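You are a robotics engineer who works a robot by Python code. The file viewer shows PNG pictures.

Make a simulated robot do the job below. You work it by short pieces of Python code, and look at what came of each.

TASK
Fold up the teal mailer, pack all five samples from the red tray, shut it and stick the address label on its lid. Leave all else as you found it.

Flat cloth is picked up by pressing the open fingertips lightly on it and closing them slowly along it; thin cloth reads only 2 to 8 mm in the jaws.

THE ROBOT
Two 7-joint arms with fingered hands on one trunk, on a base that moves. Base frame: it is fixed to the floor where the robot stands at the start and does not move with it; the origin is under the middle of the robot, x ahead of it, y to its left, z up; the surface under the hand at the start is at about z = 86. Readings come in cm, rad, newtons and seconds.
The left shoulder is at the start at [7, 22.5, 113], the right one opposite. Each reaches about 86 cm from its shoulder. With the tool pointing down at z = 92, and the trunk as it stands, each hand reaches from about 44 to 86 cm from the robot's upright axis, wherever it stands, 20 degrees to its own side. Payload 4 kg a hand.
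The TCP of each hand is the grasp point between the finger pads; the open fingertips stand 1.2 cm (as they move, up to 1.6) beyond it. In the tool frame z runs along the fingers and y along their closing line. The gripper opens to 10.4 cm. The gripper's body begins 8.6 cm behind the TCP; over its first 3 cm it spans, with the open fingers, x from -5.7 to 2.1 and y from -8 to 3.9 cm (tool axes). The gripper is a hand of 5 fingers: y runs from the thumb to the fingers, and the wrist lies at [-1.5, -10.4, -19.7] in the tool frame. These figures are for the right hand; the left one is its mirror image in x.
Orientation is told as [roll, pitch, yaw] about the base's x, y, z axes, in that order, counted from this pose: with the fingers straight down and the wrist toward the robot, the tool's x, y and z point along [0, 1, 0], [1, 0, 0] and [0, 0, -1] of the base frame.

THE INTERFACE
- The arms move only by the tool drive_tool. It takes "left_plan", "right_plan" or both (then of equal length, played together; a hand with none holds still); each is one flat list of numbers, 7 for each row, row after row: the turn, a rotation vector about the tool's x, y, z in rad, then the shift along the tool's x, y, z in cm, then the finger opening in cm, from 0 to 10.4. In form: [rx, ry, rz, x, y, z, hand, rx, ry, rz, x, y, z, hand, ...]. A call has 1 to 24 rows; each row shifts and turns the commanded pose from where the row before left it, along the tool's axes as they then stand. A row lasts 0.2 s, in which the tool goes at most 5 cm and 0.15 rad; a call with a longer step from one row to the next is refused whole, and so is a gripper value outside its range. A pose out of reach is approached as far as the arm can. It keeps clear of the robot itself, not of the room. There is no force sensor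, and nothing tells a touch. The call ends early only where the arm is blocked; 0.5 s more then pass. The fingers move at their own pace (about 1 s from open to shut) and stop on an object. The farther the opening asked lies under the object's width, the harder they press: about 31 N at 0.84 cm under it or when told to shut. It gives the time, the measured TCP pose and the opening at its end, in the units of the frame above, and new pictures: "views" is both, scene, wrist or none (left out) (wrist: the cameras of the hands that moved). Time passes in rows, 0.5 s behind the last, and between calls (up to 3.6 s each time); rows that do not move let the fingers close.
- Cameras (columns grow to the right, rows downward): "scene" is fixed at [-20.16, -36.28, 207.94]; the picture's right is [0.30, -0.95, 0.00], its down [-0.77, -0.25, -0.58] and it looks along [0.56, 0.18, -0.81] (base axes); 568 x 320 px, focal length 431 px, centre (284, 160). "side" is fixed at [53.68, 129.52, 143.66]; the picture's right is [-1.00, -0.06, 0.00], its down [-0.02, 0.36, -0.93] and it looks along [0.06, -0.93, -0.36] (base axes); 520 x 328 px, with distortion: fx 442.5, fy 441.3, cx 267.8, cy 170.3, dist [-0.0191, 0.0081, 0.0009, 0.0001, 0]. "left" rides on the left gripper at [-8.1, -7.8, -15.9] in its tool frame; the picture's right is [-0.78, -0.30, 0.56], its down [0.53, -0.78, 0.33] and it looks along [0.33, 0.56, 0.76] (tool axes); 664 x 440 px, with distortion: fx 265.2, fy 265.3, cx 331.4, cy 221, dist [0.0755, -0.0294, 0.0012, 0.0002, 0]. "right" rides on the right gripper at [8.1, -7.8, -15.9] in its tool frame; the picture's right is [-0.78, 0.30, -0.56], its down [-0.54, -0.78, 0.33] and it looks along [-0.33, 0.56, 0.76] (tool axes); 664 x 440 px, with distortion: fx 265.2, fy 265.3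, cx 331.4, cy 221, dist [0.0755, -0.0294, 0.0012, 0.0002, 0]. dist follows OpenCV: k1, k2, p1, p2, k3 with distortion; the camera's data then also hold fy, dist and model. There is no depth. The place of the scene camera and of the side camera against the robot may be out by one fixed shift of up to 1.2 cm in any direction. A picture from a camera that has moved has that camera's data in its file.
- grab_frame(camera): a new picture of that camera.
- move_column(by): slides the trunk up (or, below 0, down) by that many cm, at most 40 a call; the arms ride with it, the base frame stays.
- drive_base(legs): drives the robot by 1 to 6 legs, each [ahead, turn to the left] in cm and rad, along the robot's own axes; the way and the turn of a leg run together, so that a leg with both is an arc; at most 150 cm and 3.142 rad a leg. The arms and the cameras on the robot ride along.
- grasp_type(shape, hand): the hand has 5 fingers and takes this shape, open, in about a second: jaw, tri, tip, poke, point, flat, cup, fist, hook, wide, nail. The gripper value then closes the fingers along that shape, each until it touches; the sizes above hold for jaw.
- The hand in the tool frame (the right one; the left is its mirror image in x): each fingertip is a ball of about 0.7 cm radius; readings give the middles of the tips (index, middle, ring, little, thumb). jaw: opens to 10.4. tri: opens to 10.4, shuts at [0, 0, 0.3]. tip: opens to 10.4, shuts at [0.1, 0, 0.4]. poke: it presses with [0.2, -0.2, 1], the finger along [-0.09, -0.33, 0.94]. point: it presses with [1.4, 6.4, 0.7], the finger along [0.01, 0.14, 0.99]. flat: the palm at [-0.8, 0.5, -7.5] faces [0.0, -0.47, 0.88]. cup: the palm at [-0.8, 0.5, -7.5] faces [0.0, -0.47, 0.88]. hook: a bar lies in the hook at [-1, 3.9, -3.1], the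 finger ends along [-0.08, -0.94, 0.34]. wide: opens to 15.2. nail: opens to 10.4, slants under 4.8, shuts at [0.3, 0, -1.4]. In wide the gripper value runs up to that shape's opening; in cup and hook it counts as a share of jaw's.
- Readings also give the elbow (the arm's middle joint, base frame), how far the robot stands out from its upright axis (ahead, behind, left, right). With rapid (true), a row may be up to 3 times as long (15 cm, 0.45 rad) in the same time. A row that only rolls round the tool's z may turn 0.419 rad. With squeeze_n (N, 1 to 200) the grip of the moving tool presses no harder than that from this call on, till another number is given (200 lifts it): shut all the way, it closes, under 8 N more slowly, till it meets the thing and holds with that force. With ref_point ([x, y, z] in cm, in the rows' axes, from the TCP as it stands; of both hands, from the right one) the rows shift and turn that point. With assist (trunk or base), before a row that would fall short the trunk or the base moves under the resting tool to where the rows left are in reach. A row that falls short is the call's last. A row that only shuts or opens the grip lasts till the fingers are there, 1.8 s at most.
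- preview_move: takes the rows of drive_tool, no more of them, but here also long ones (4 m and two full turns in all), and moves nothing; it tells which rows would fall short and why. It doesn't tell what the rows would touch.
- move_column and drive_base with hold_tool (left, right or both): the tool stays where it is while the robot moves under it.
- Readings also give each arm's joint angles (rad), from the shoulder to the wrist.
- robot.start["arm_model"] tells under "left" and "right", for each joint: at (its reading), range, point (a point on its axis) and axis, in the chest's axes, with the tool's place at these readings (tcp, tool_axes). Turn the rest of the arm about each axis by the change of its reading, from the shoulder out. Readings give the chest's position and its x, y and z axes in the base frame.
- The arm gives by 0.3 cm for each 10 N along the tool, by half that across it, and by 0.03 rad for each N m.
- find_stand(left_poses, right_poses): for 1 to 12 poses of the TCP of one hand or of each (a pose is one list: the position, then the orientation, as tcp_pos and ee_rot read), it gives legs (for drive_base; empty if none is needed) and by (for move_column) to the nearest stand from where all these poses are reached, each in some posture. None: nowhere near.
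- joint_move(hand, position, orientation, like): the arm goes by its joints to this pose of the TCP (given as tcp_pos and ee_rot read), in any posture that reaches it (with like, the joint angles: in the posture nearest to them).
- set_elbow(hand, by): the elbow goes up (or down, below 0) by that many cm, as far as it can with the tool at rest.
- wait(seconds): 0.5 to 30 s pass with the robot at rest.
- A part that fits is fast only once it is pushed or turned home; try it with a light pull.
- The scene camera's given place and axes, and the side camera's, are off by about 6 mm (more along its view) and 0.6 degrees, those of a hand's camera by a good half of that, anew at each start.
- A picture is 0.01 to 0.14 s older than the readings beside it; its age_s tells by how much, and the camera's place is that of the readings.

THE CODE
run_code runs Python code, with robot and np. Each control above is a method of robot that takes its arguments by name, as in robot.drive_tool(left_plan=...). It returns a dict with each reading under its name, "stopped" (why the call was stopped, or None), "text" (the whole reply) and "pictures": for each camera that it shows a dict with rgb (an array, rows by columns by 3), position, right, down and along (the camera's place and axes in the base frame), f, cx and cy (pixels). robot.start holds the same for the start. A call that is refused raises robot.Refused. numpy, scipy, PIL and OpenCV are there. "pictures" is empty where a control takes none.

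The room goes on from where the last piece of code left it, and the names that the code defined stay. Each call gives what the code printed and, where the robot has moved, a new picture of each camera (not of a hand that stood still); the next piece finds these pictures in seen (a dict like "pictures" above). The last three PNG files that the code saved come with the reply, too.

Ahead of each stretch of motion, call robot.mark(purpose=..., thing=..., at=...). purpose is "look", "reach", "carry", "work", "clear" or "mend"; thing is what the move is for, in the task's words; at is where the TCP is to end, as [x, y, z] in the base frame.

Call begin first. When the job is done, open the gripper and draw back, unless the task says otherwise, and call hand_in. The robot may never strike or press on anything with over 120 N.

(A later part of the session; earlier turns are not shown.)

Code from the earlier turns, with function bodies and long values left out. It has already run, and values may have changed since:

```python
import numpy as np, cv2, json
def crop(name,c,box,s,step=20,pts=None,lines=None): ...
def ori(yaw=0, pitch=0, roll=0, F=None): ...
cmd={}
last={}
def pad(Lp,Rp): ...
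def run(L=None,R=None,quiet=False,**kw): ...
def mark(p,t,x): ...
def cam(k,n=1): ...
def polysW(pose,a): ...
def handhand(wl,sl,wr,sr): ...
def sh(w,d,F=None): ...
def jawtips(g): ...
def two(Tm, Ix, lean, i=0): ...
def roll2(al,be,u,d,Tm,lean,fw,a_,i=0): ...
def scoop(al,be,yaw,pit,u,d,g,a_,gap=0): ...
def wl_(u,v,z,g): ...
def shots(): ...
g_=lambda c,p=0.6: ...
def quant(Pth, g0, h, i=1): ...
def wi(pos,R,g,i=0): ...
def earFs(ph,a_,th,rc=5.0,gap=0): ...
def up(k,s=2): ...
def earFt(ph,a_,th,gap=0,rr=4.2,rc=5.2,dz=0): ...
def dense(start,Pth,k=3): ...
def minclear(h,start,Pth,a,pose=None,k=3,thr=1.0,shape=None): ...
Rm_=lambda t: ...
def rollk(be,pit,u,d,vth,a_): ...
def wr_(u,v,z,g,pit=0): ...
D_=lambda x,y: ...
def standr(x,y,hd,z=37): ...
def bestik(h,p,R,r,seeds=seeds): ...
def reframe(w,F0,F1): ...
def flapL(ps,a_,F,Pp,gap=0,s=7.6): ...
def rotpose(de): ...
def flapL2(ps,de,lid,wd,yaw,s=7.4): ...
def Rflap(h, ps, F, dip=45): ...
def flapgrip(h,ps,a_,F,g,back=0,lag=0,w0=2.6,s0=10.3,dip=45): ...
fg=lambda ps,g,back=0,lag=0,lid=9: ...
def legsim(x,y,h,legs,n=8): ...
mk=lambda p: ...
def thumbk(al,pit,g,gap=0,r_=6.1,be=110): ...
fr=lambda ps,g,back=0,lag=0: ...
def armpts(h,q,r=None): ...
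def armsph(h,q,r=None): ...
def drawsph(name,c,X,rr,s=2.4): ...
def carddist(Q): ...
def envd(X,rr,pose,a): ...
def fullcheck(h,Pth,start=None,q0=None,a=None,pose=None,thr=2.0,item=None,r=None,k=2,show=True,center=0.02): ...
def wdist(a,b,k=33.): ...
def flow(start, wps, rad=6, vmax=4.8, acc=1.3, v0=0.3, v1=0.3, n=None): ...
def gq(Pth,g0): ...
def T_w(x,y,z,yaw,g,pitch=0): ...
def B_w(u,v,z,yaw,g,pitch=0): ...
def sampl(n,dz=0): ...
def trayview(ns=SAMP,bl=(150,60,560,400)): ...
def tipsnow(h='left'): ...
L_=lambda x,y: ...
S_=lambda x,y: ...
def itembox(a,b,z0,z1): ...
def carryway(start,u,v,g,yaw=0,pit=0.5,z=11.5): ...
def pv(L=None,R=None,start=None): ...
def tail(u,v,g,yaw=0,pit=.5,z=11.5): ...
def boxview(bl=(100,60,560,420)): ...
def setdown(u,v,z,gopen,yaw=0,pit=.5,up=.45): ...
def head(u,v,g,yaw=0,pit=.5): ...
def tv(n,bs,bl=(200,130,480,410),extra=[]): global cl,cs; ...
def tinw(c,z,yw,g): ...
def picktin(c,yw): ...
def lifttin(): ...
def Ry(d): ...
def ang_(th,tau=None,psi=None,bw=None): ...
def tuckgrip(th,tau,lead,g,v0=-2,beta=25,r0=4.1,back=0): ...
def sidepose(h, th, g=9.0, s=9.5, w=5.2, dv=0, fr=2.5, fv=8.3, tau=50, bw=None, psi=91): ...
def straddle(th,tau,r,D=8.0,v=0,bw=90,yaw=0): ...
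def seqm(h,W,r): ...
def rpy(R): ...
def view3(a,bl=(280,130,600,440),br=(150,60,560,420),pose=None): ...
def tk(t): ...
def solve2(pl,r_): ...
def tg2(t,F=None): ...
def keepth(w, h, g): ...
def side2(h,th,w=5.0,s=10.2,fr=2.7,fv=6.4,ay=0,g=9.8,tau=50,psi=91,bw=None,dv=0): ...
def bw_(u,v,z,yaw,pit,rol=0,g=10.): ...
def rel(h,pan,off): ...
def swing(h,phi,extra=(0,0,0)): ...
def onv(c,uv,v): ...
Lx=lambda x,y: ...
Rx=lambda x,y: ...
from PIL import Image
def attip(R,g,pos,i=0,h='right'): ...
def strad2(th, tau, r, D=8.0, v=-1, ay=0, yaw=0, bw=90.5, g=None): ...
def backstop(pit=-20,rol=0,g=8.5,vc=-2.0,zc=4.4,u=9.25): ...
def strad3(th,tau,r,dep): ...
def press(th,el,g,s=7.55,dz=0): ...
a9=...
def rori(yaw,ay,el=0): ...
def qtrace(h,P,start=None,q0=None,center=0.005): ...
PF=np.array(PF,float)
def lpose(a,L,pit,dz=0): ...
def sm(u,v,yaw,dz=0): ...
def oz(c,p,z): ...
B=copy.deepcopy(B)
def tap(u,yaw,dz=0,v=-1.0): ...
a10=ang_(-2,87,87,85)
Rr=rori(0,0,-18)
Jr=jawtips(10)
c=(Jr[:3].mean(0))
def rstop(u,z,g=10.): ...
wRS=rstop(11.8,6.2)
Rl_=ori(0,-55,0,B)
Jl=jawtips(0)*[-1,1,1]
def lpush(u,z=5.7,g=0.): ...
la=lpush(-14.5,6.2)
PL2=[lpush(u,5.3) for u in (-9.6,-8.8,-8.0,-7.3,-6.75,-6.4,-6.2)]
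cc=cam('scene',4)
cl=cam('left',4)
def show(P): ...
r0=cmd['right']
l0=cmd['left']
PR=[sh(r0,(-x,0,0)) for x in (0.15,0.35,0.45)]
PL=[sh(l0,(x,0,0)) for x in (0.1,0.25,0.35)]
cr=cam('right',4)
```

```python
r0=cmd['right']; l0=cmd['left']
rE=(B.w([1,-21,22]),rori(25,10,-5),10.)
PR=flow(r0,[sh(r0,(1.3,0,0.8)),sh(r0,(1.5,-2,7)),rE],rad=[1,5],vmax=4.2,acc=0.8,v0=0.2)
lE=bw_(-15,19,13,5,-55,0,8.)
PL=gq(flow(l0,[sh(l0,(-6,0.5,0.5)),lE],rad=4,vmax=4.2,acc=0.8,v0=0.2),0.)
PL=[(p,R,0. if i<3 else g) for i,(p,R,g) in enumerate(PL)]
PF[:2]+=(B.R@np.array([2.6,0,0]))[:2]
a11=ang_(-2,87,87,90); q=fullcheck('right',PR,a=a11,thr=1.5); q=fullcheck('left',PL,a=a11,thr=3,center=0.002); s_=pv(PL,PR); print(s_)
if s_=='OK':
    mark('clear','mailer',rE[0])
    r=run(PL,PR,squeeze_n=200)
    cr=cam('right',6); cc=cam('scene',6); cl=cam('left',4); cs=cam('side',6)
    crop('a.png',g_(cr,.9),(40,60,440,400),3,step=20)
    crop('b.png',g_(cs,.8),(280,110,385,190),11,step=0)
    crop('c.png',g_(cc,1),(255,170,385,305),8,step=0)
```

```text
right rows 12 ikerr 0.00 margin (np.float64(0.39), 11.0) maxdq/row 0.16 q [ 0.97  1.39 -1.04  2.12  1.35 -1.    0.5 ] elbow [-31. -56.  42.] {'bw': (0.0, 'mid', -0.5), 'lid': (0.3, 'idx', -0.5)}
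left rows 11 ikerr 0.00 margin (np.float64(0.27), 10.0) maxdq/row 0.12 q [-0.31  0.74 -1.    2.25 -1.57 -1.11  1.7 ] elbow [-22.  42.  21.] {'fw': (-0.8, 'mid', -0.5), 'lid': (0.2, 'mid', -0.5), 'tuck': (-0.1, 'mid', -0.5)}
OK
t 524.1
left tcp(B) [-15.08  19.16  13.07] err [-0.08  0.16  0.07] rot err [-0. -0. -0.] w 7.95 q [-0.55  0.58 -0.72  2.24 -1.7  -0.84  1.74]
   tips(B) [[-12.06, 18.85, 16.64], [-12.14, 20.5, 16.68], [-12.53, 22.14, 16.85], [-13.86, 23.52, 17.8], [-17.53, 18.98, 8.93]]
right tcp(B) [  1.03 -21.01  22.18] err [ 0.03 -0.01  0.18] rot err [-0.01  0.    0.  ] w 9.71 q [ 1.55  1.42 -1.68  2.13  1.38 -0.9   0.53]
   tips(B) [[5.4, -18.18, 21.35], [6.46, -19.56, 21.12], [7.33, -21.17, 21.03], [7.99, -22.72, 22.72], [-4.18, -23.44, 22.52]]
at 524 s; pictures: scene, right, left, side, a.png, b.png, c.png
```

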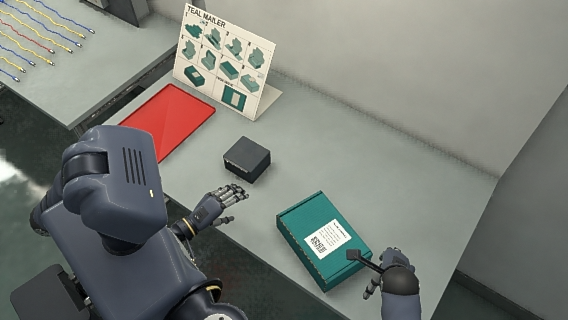

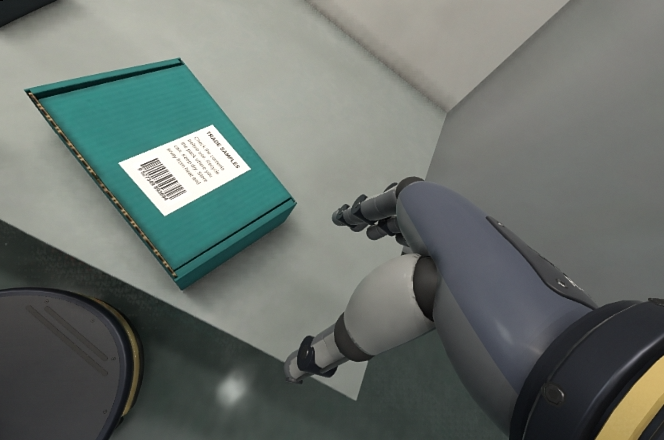

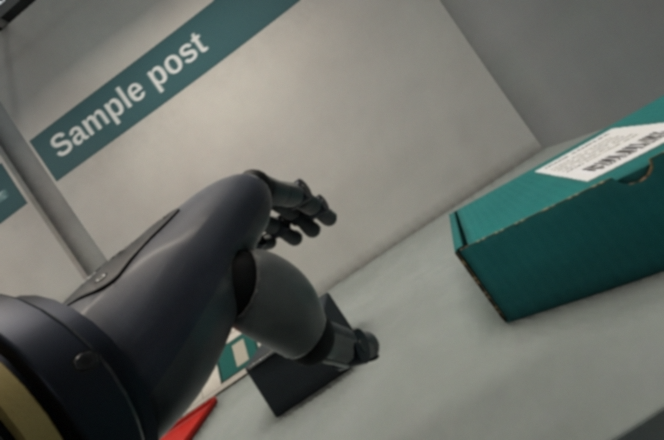

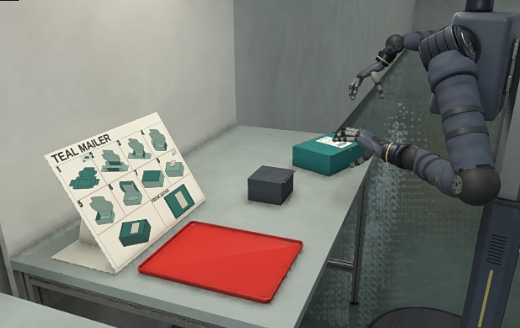

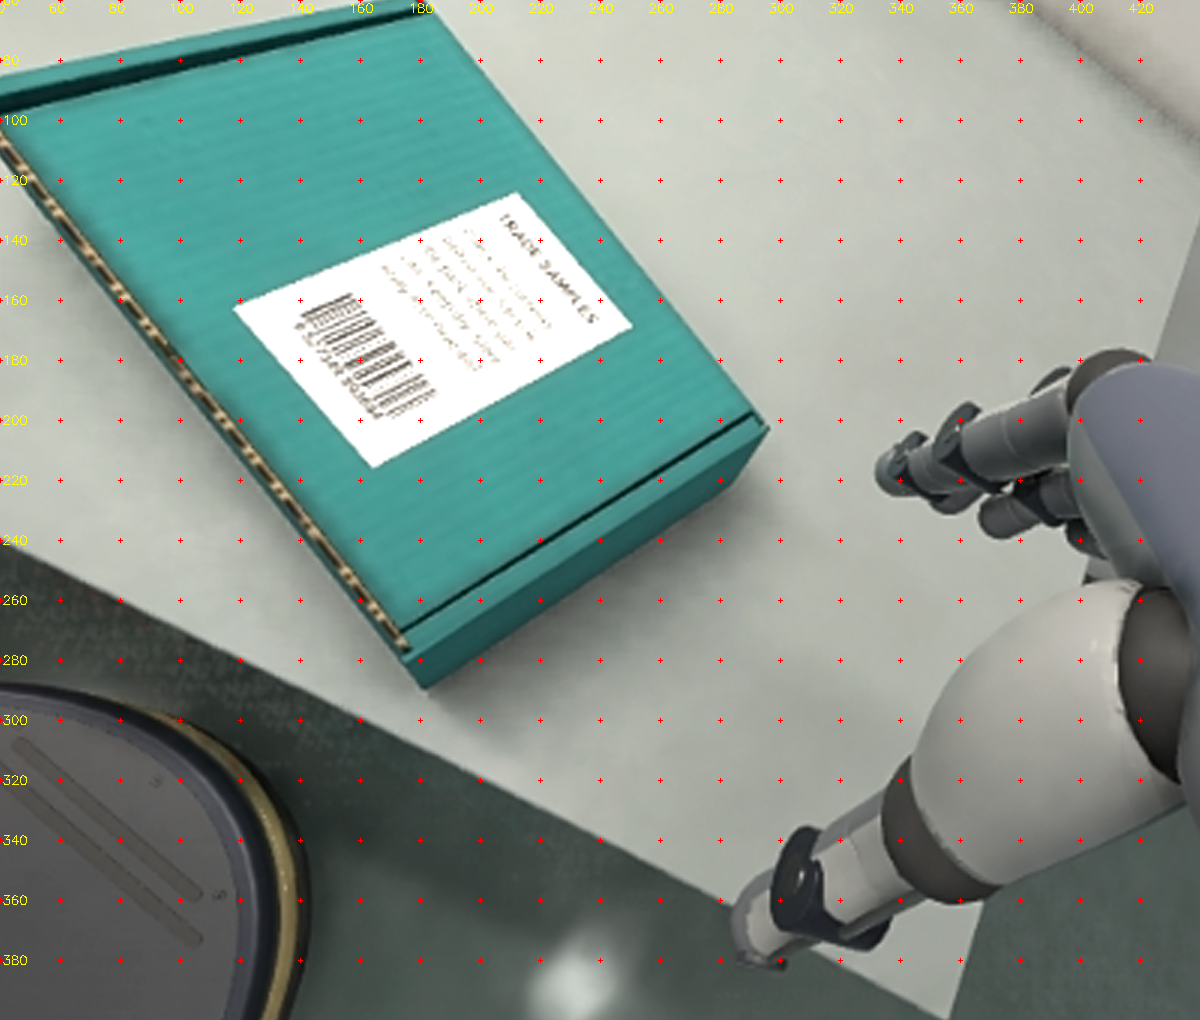

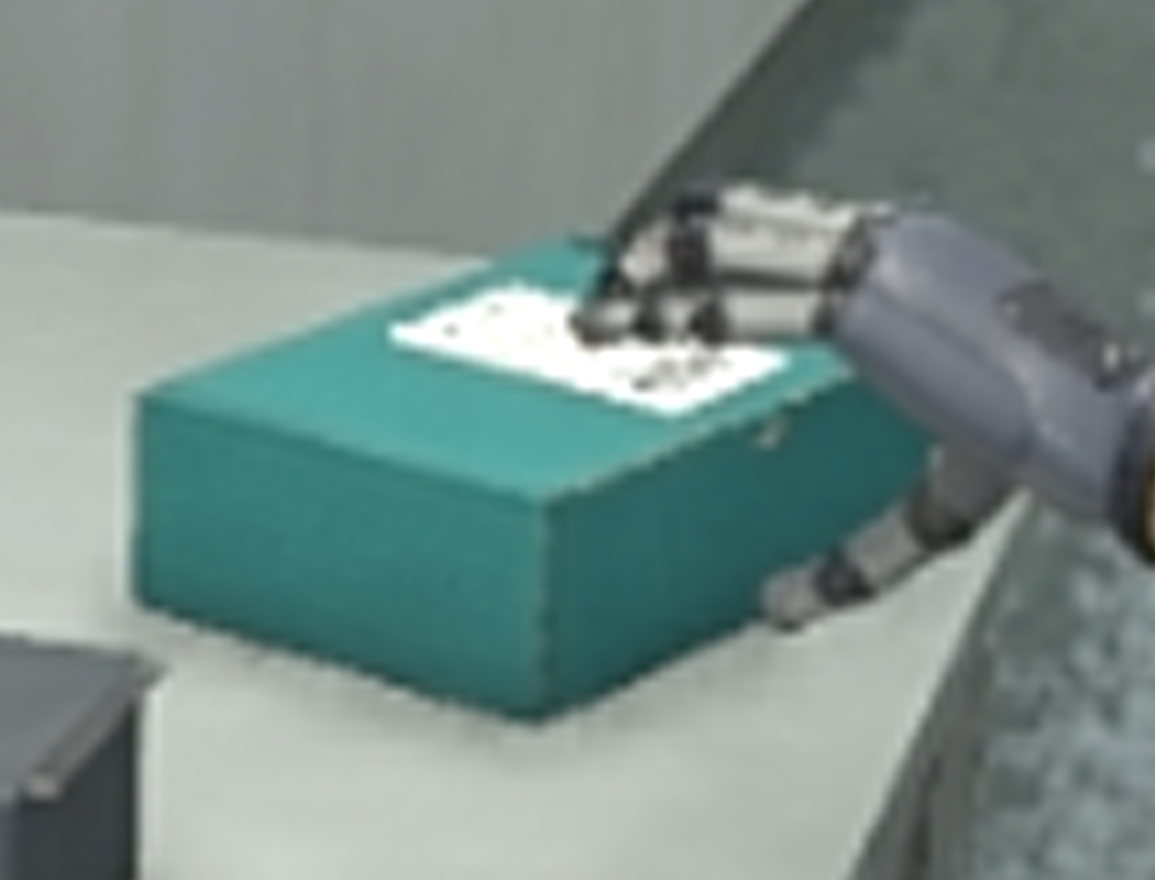

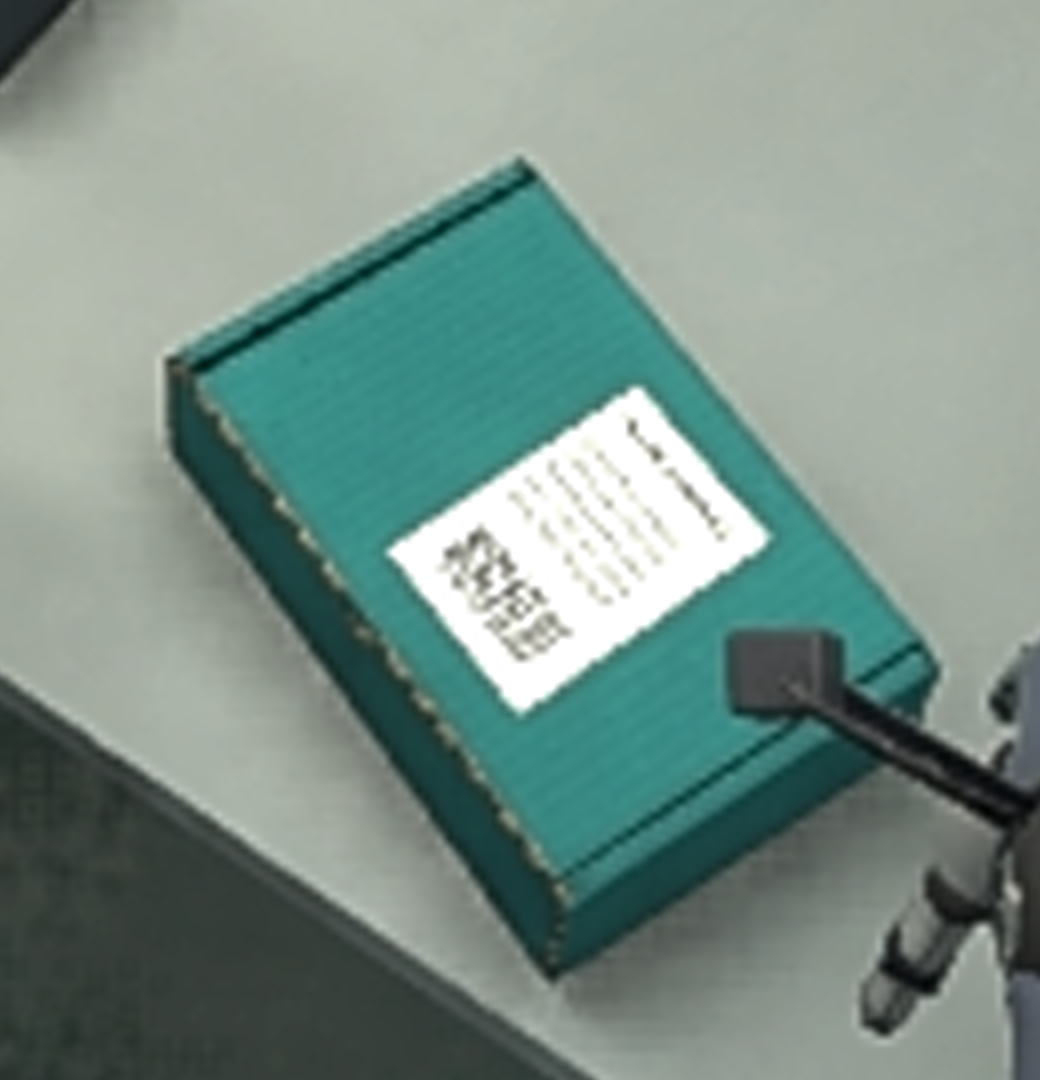

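```python
r=robot.wait(seconds=5); last['r']=r
cr2=cam('right',6); print('change after wait',np.abs(cr2['rgb'].astype(float)-cr['rgb'])[50:300,20:300].mean().round(2))
L4=np.array([oz(cr2,p,z) for p,z in (((117.5,162.5),7.3),((212.5,124),7.6),((250.5,168.5),7.6),((164.5,215.5),7.3))])
D4=np.array([oz(cr2,p,z) for p,z in (((38,99),7.2),((183,64.5),7.65),((290.5,197),7.65),((172.5,269.5),7.2))])
print('label centre - lid centre',(L4.mean(0)-D4.mean(0)).round(2),'skew',np.degrees(np.arctan2(*(L4[1]+L4[2]-L4[0]-L4[3])[[1,0]])-np.arctan2(*(D4[1]+D4[2]-D4[0]-D4[3])[[1,0]])).round(1))
S=robot.start['pictures']; a=np.hstack([S['scene']['rgb'],cam('scene',3)['rgb']]).astype(np.uint8); Image.fromarray(a).resize((1420,400)).save('a.png')
if 'side' in S: Image.fromarray(np.hstack([S['side']['rgb'],cam('side',3)['rgb']]).astype(np.uint8)).resize((1400,442)).save('b.png')
crop('c.png',g_(cam('left',6),.7),(430,80,664,340),4.5,step=0)
```

```text
change after wait 4.99
label centre - lid centre [ 0.1  -1.89  0.02] skew 2.4
at 529 s; pictures: scene, side, a.png, b.png, c.png
```

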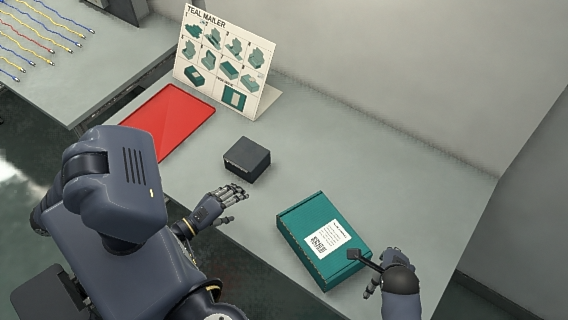

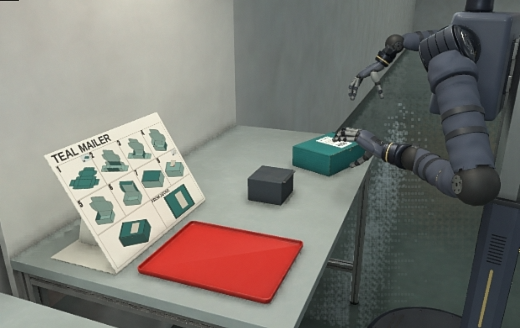

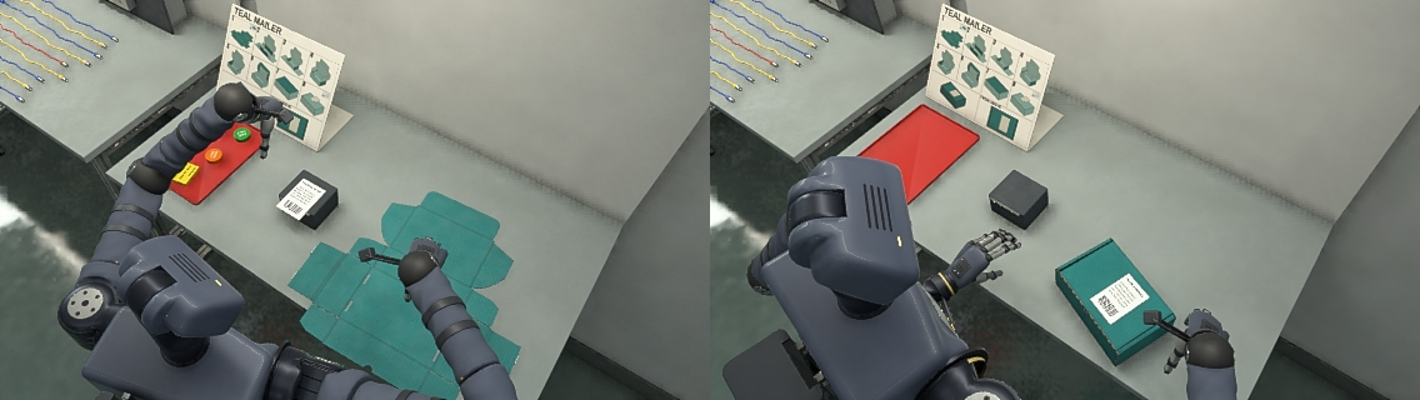

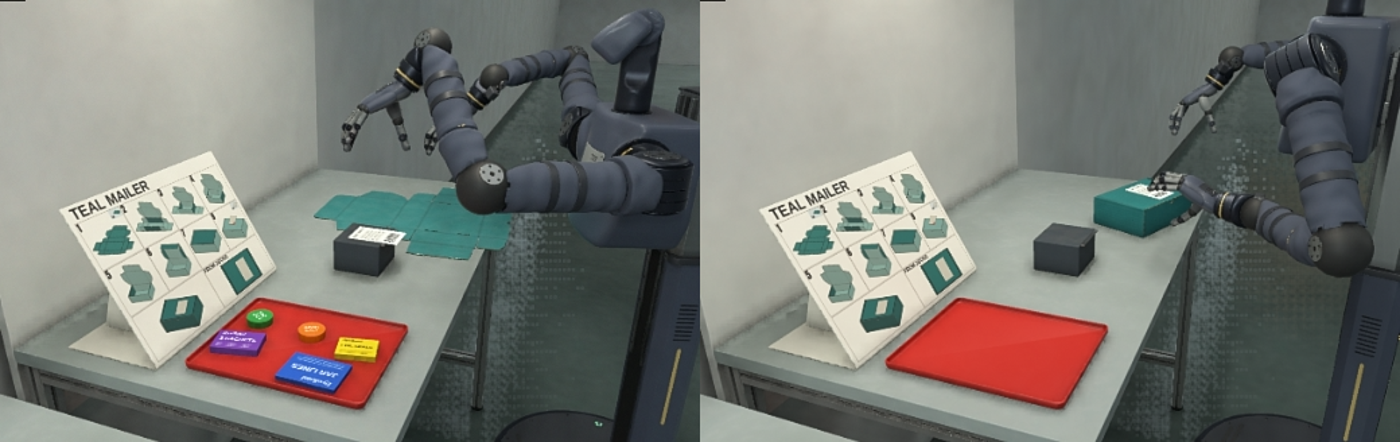

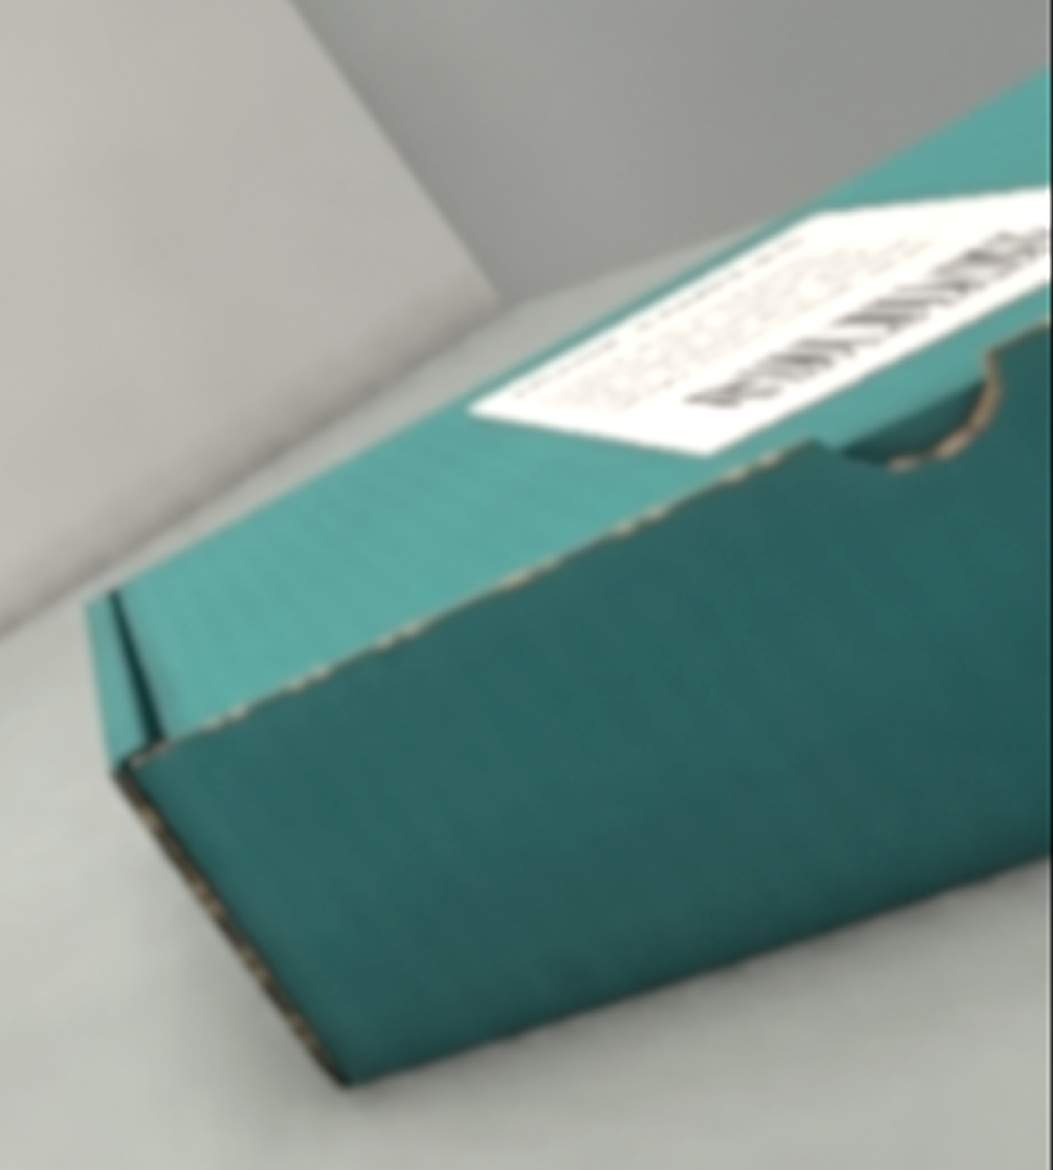

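```python
A=crop(None,g_(cr,.9),(10,40,320,310),2.2,step=0); A2=crop(None,g_(cr2,.9),(10,40,320,310),2.2,step=0); Image.fromarray(np.hstack([A,A2])).save('a.png')
print(cv2.phaseCorrelate(cr['rgb'][50:300,20:300].mean(2).astype(np.float64),cr2['rgb'][50:300,20:300].mean(2).astype(np.float64)))
```

```text
((-0.583172264402549, 0.3809259344826188), 0.9928713660269259)
at 529 s; pictures: a.png
```

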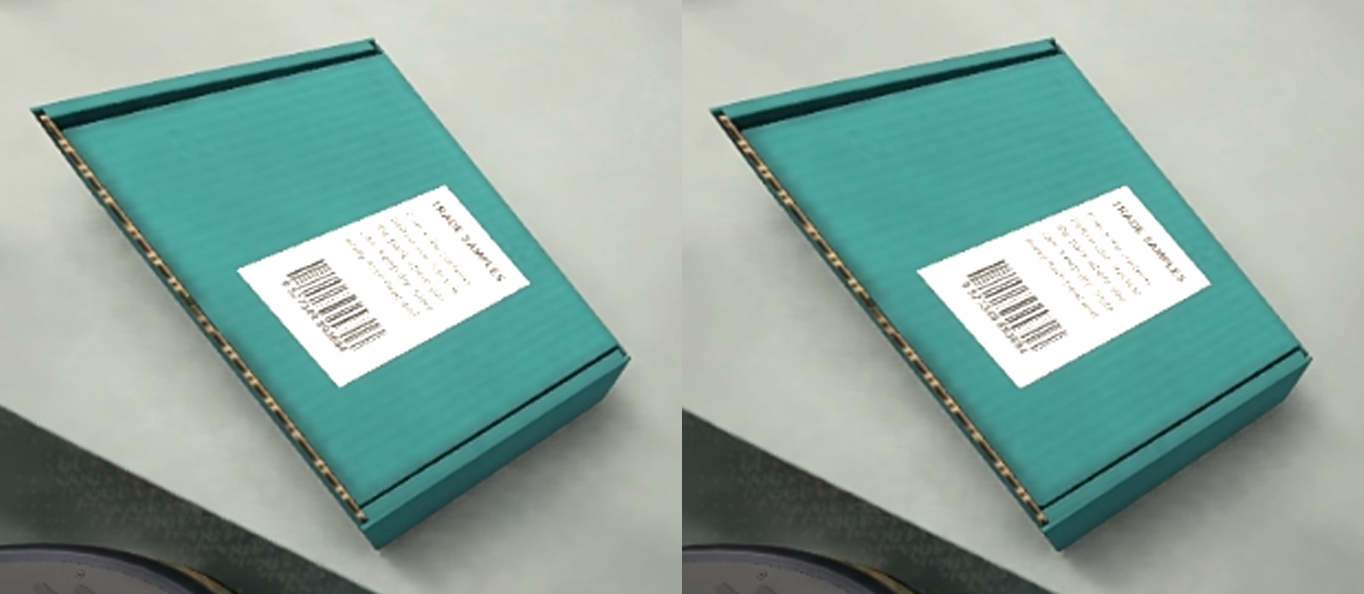

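Request:
hand_in()

```text
Handed in.
```

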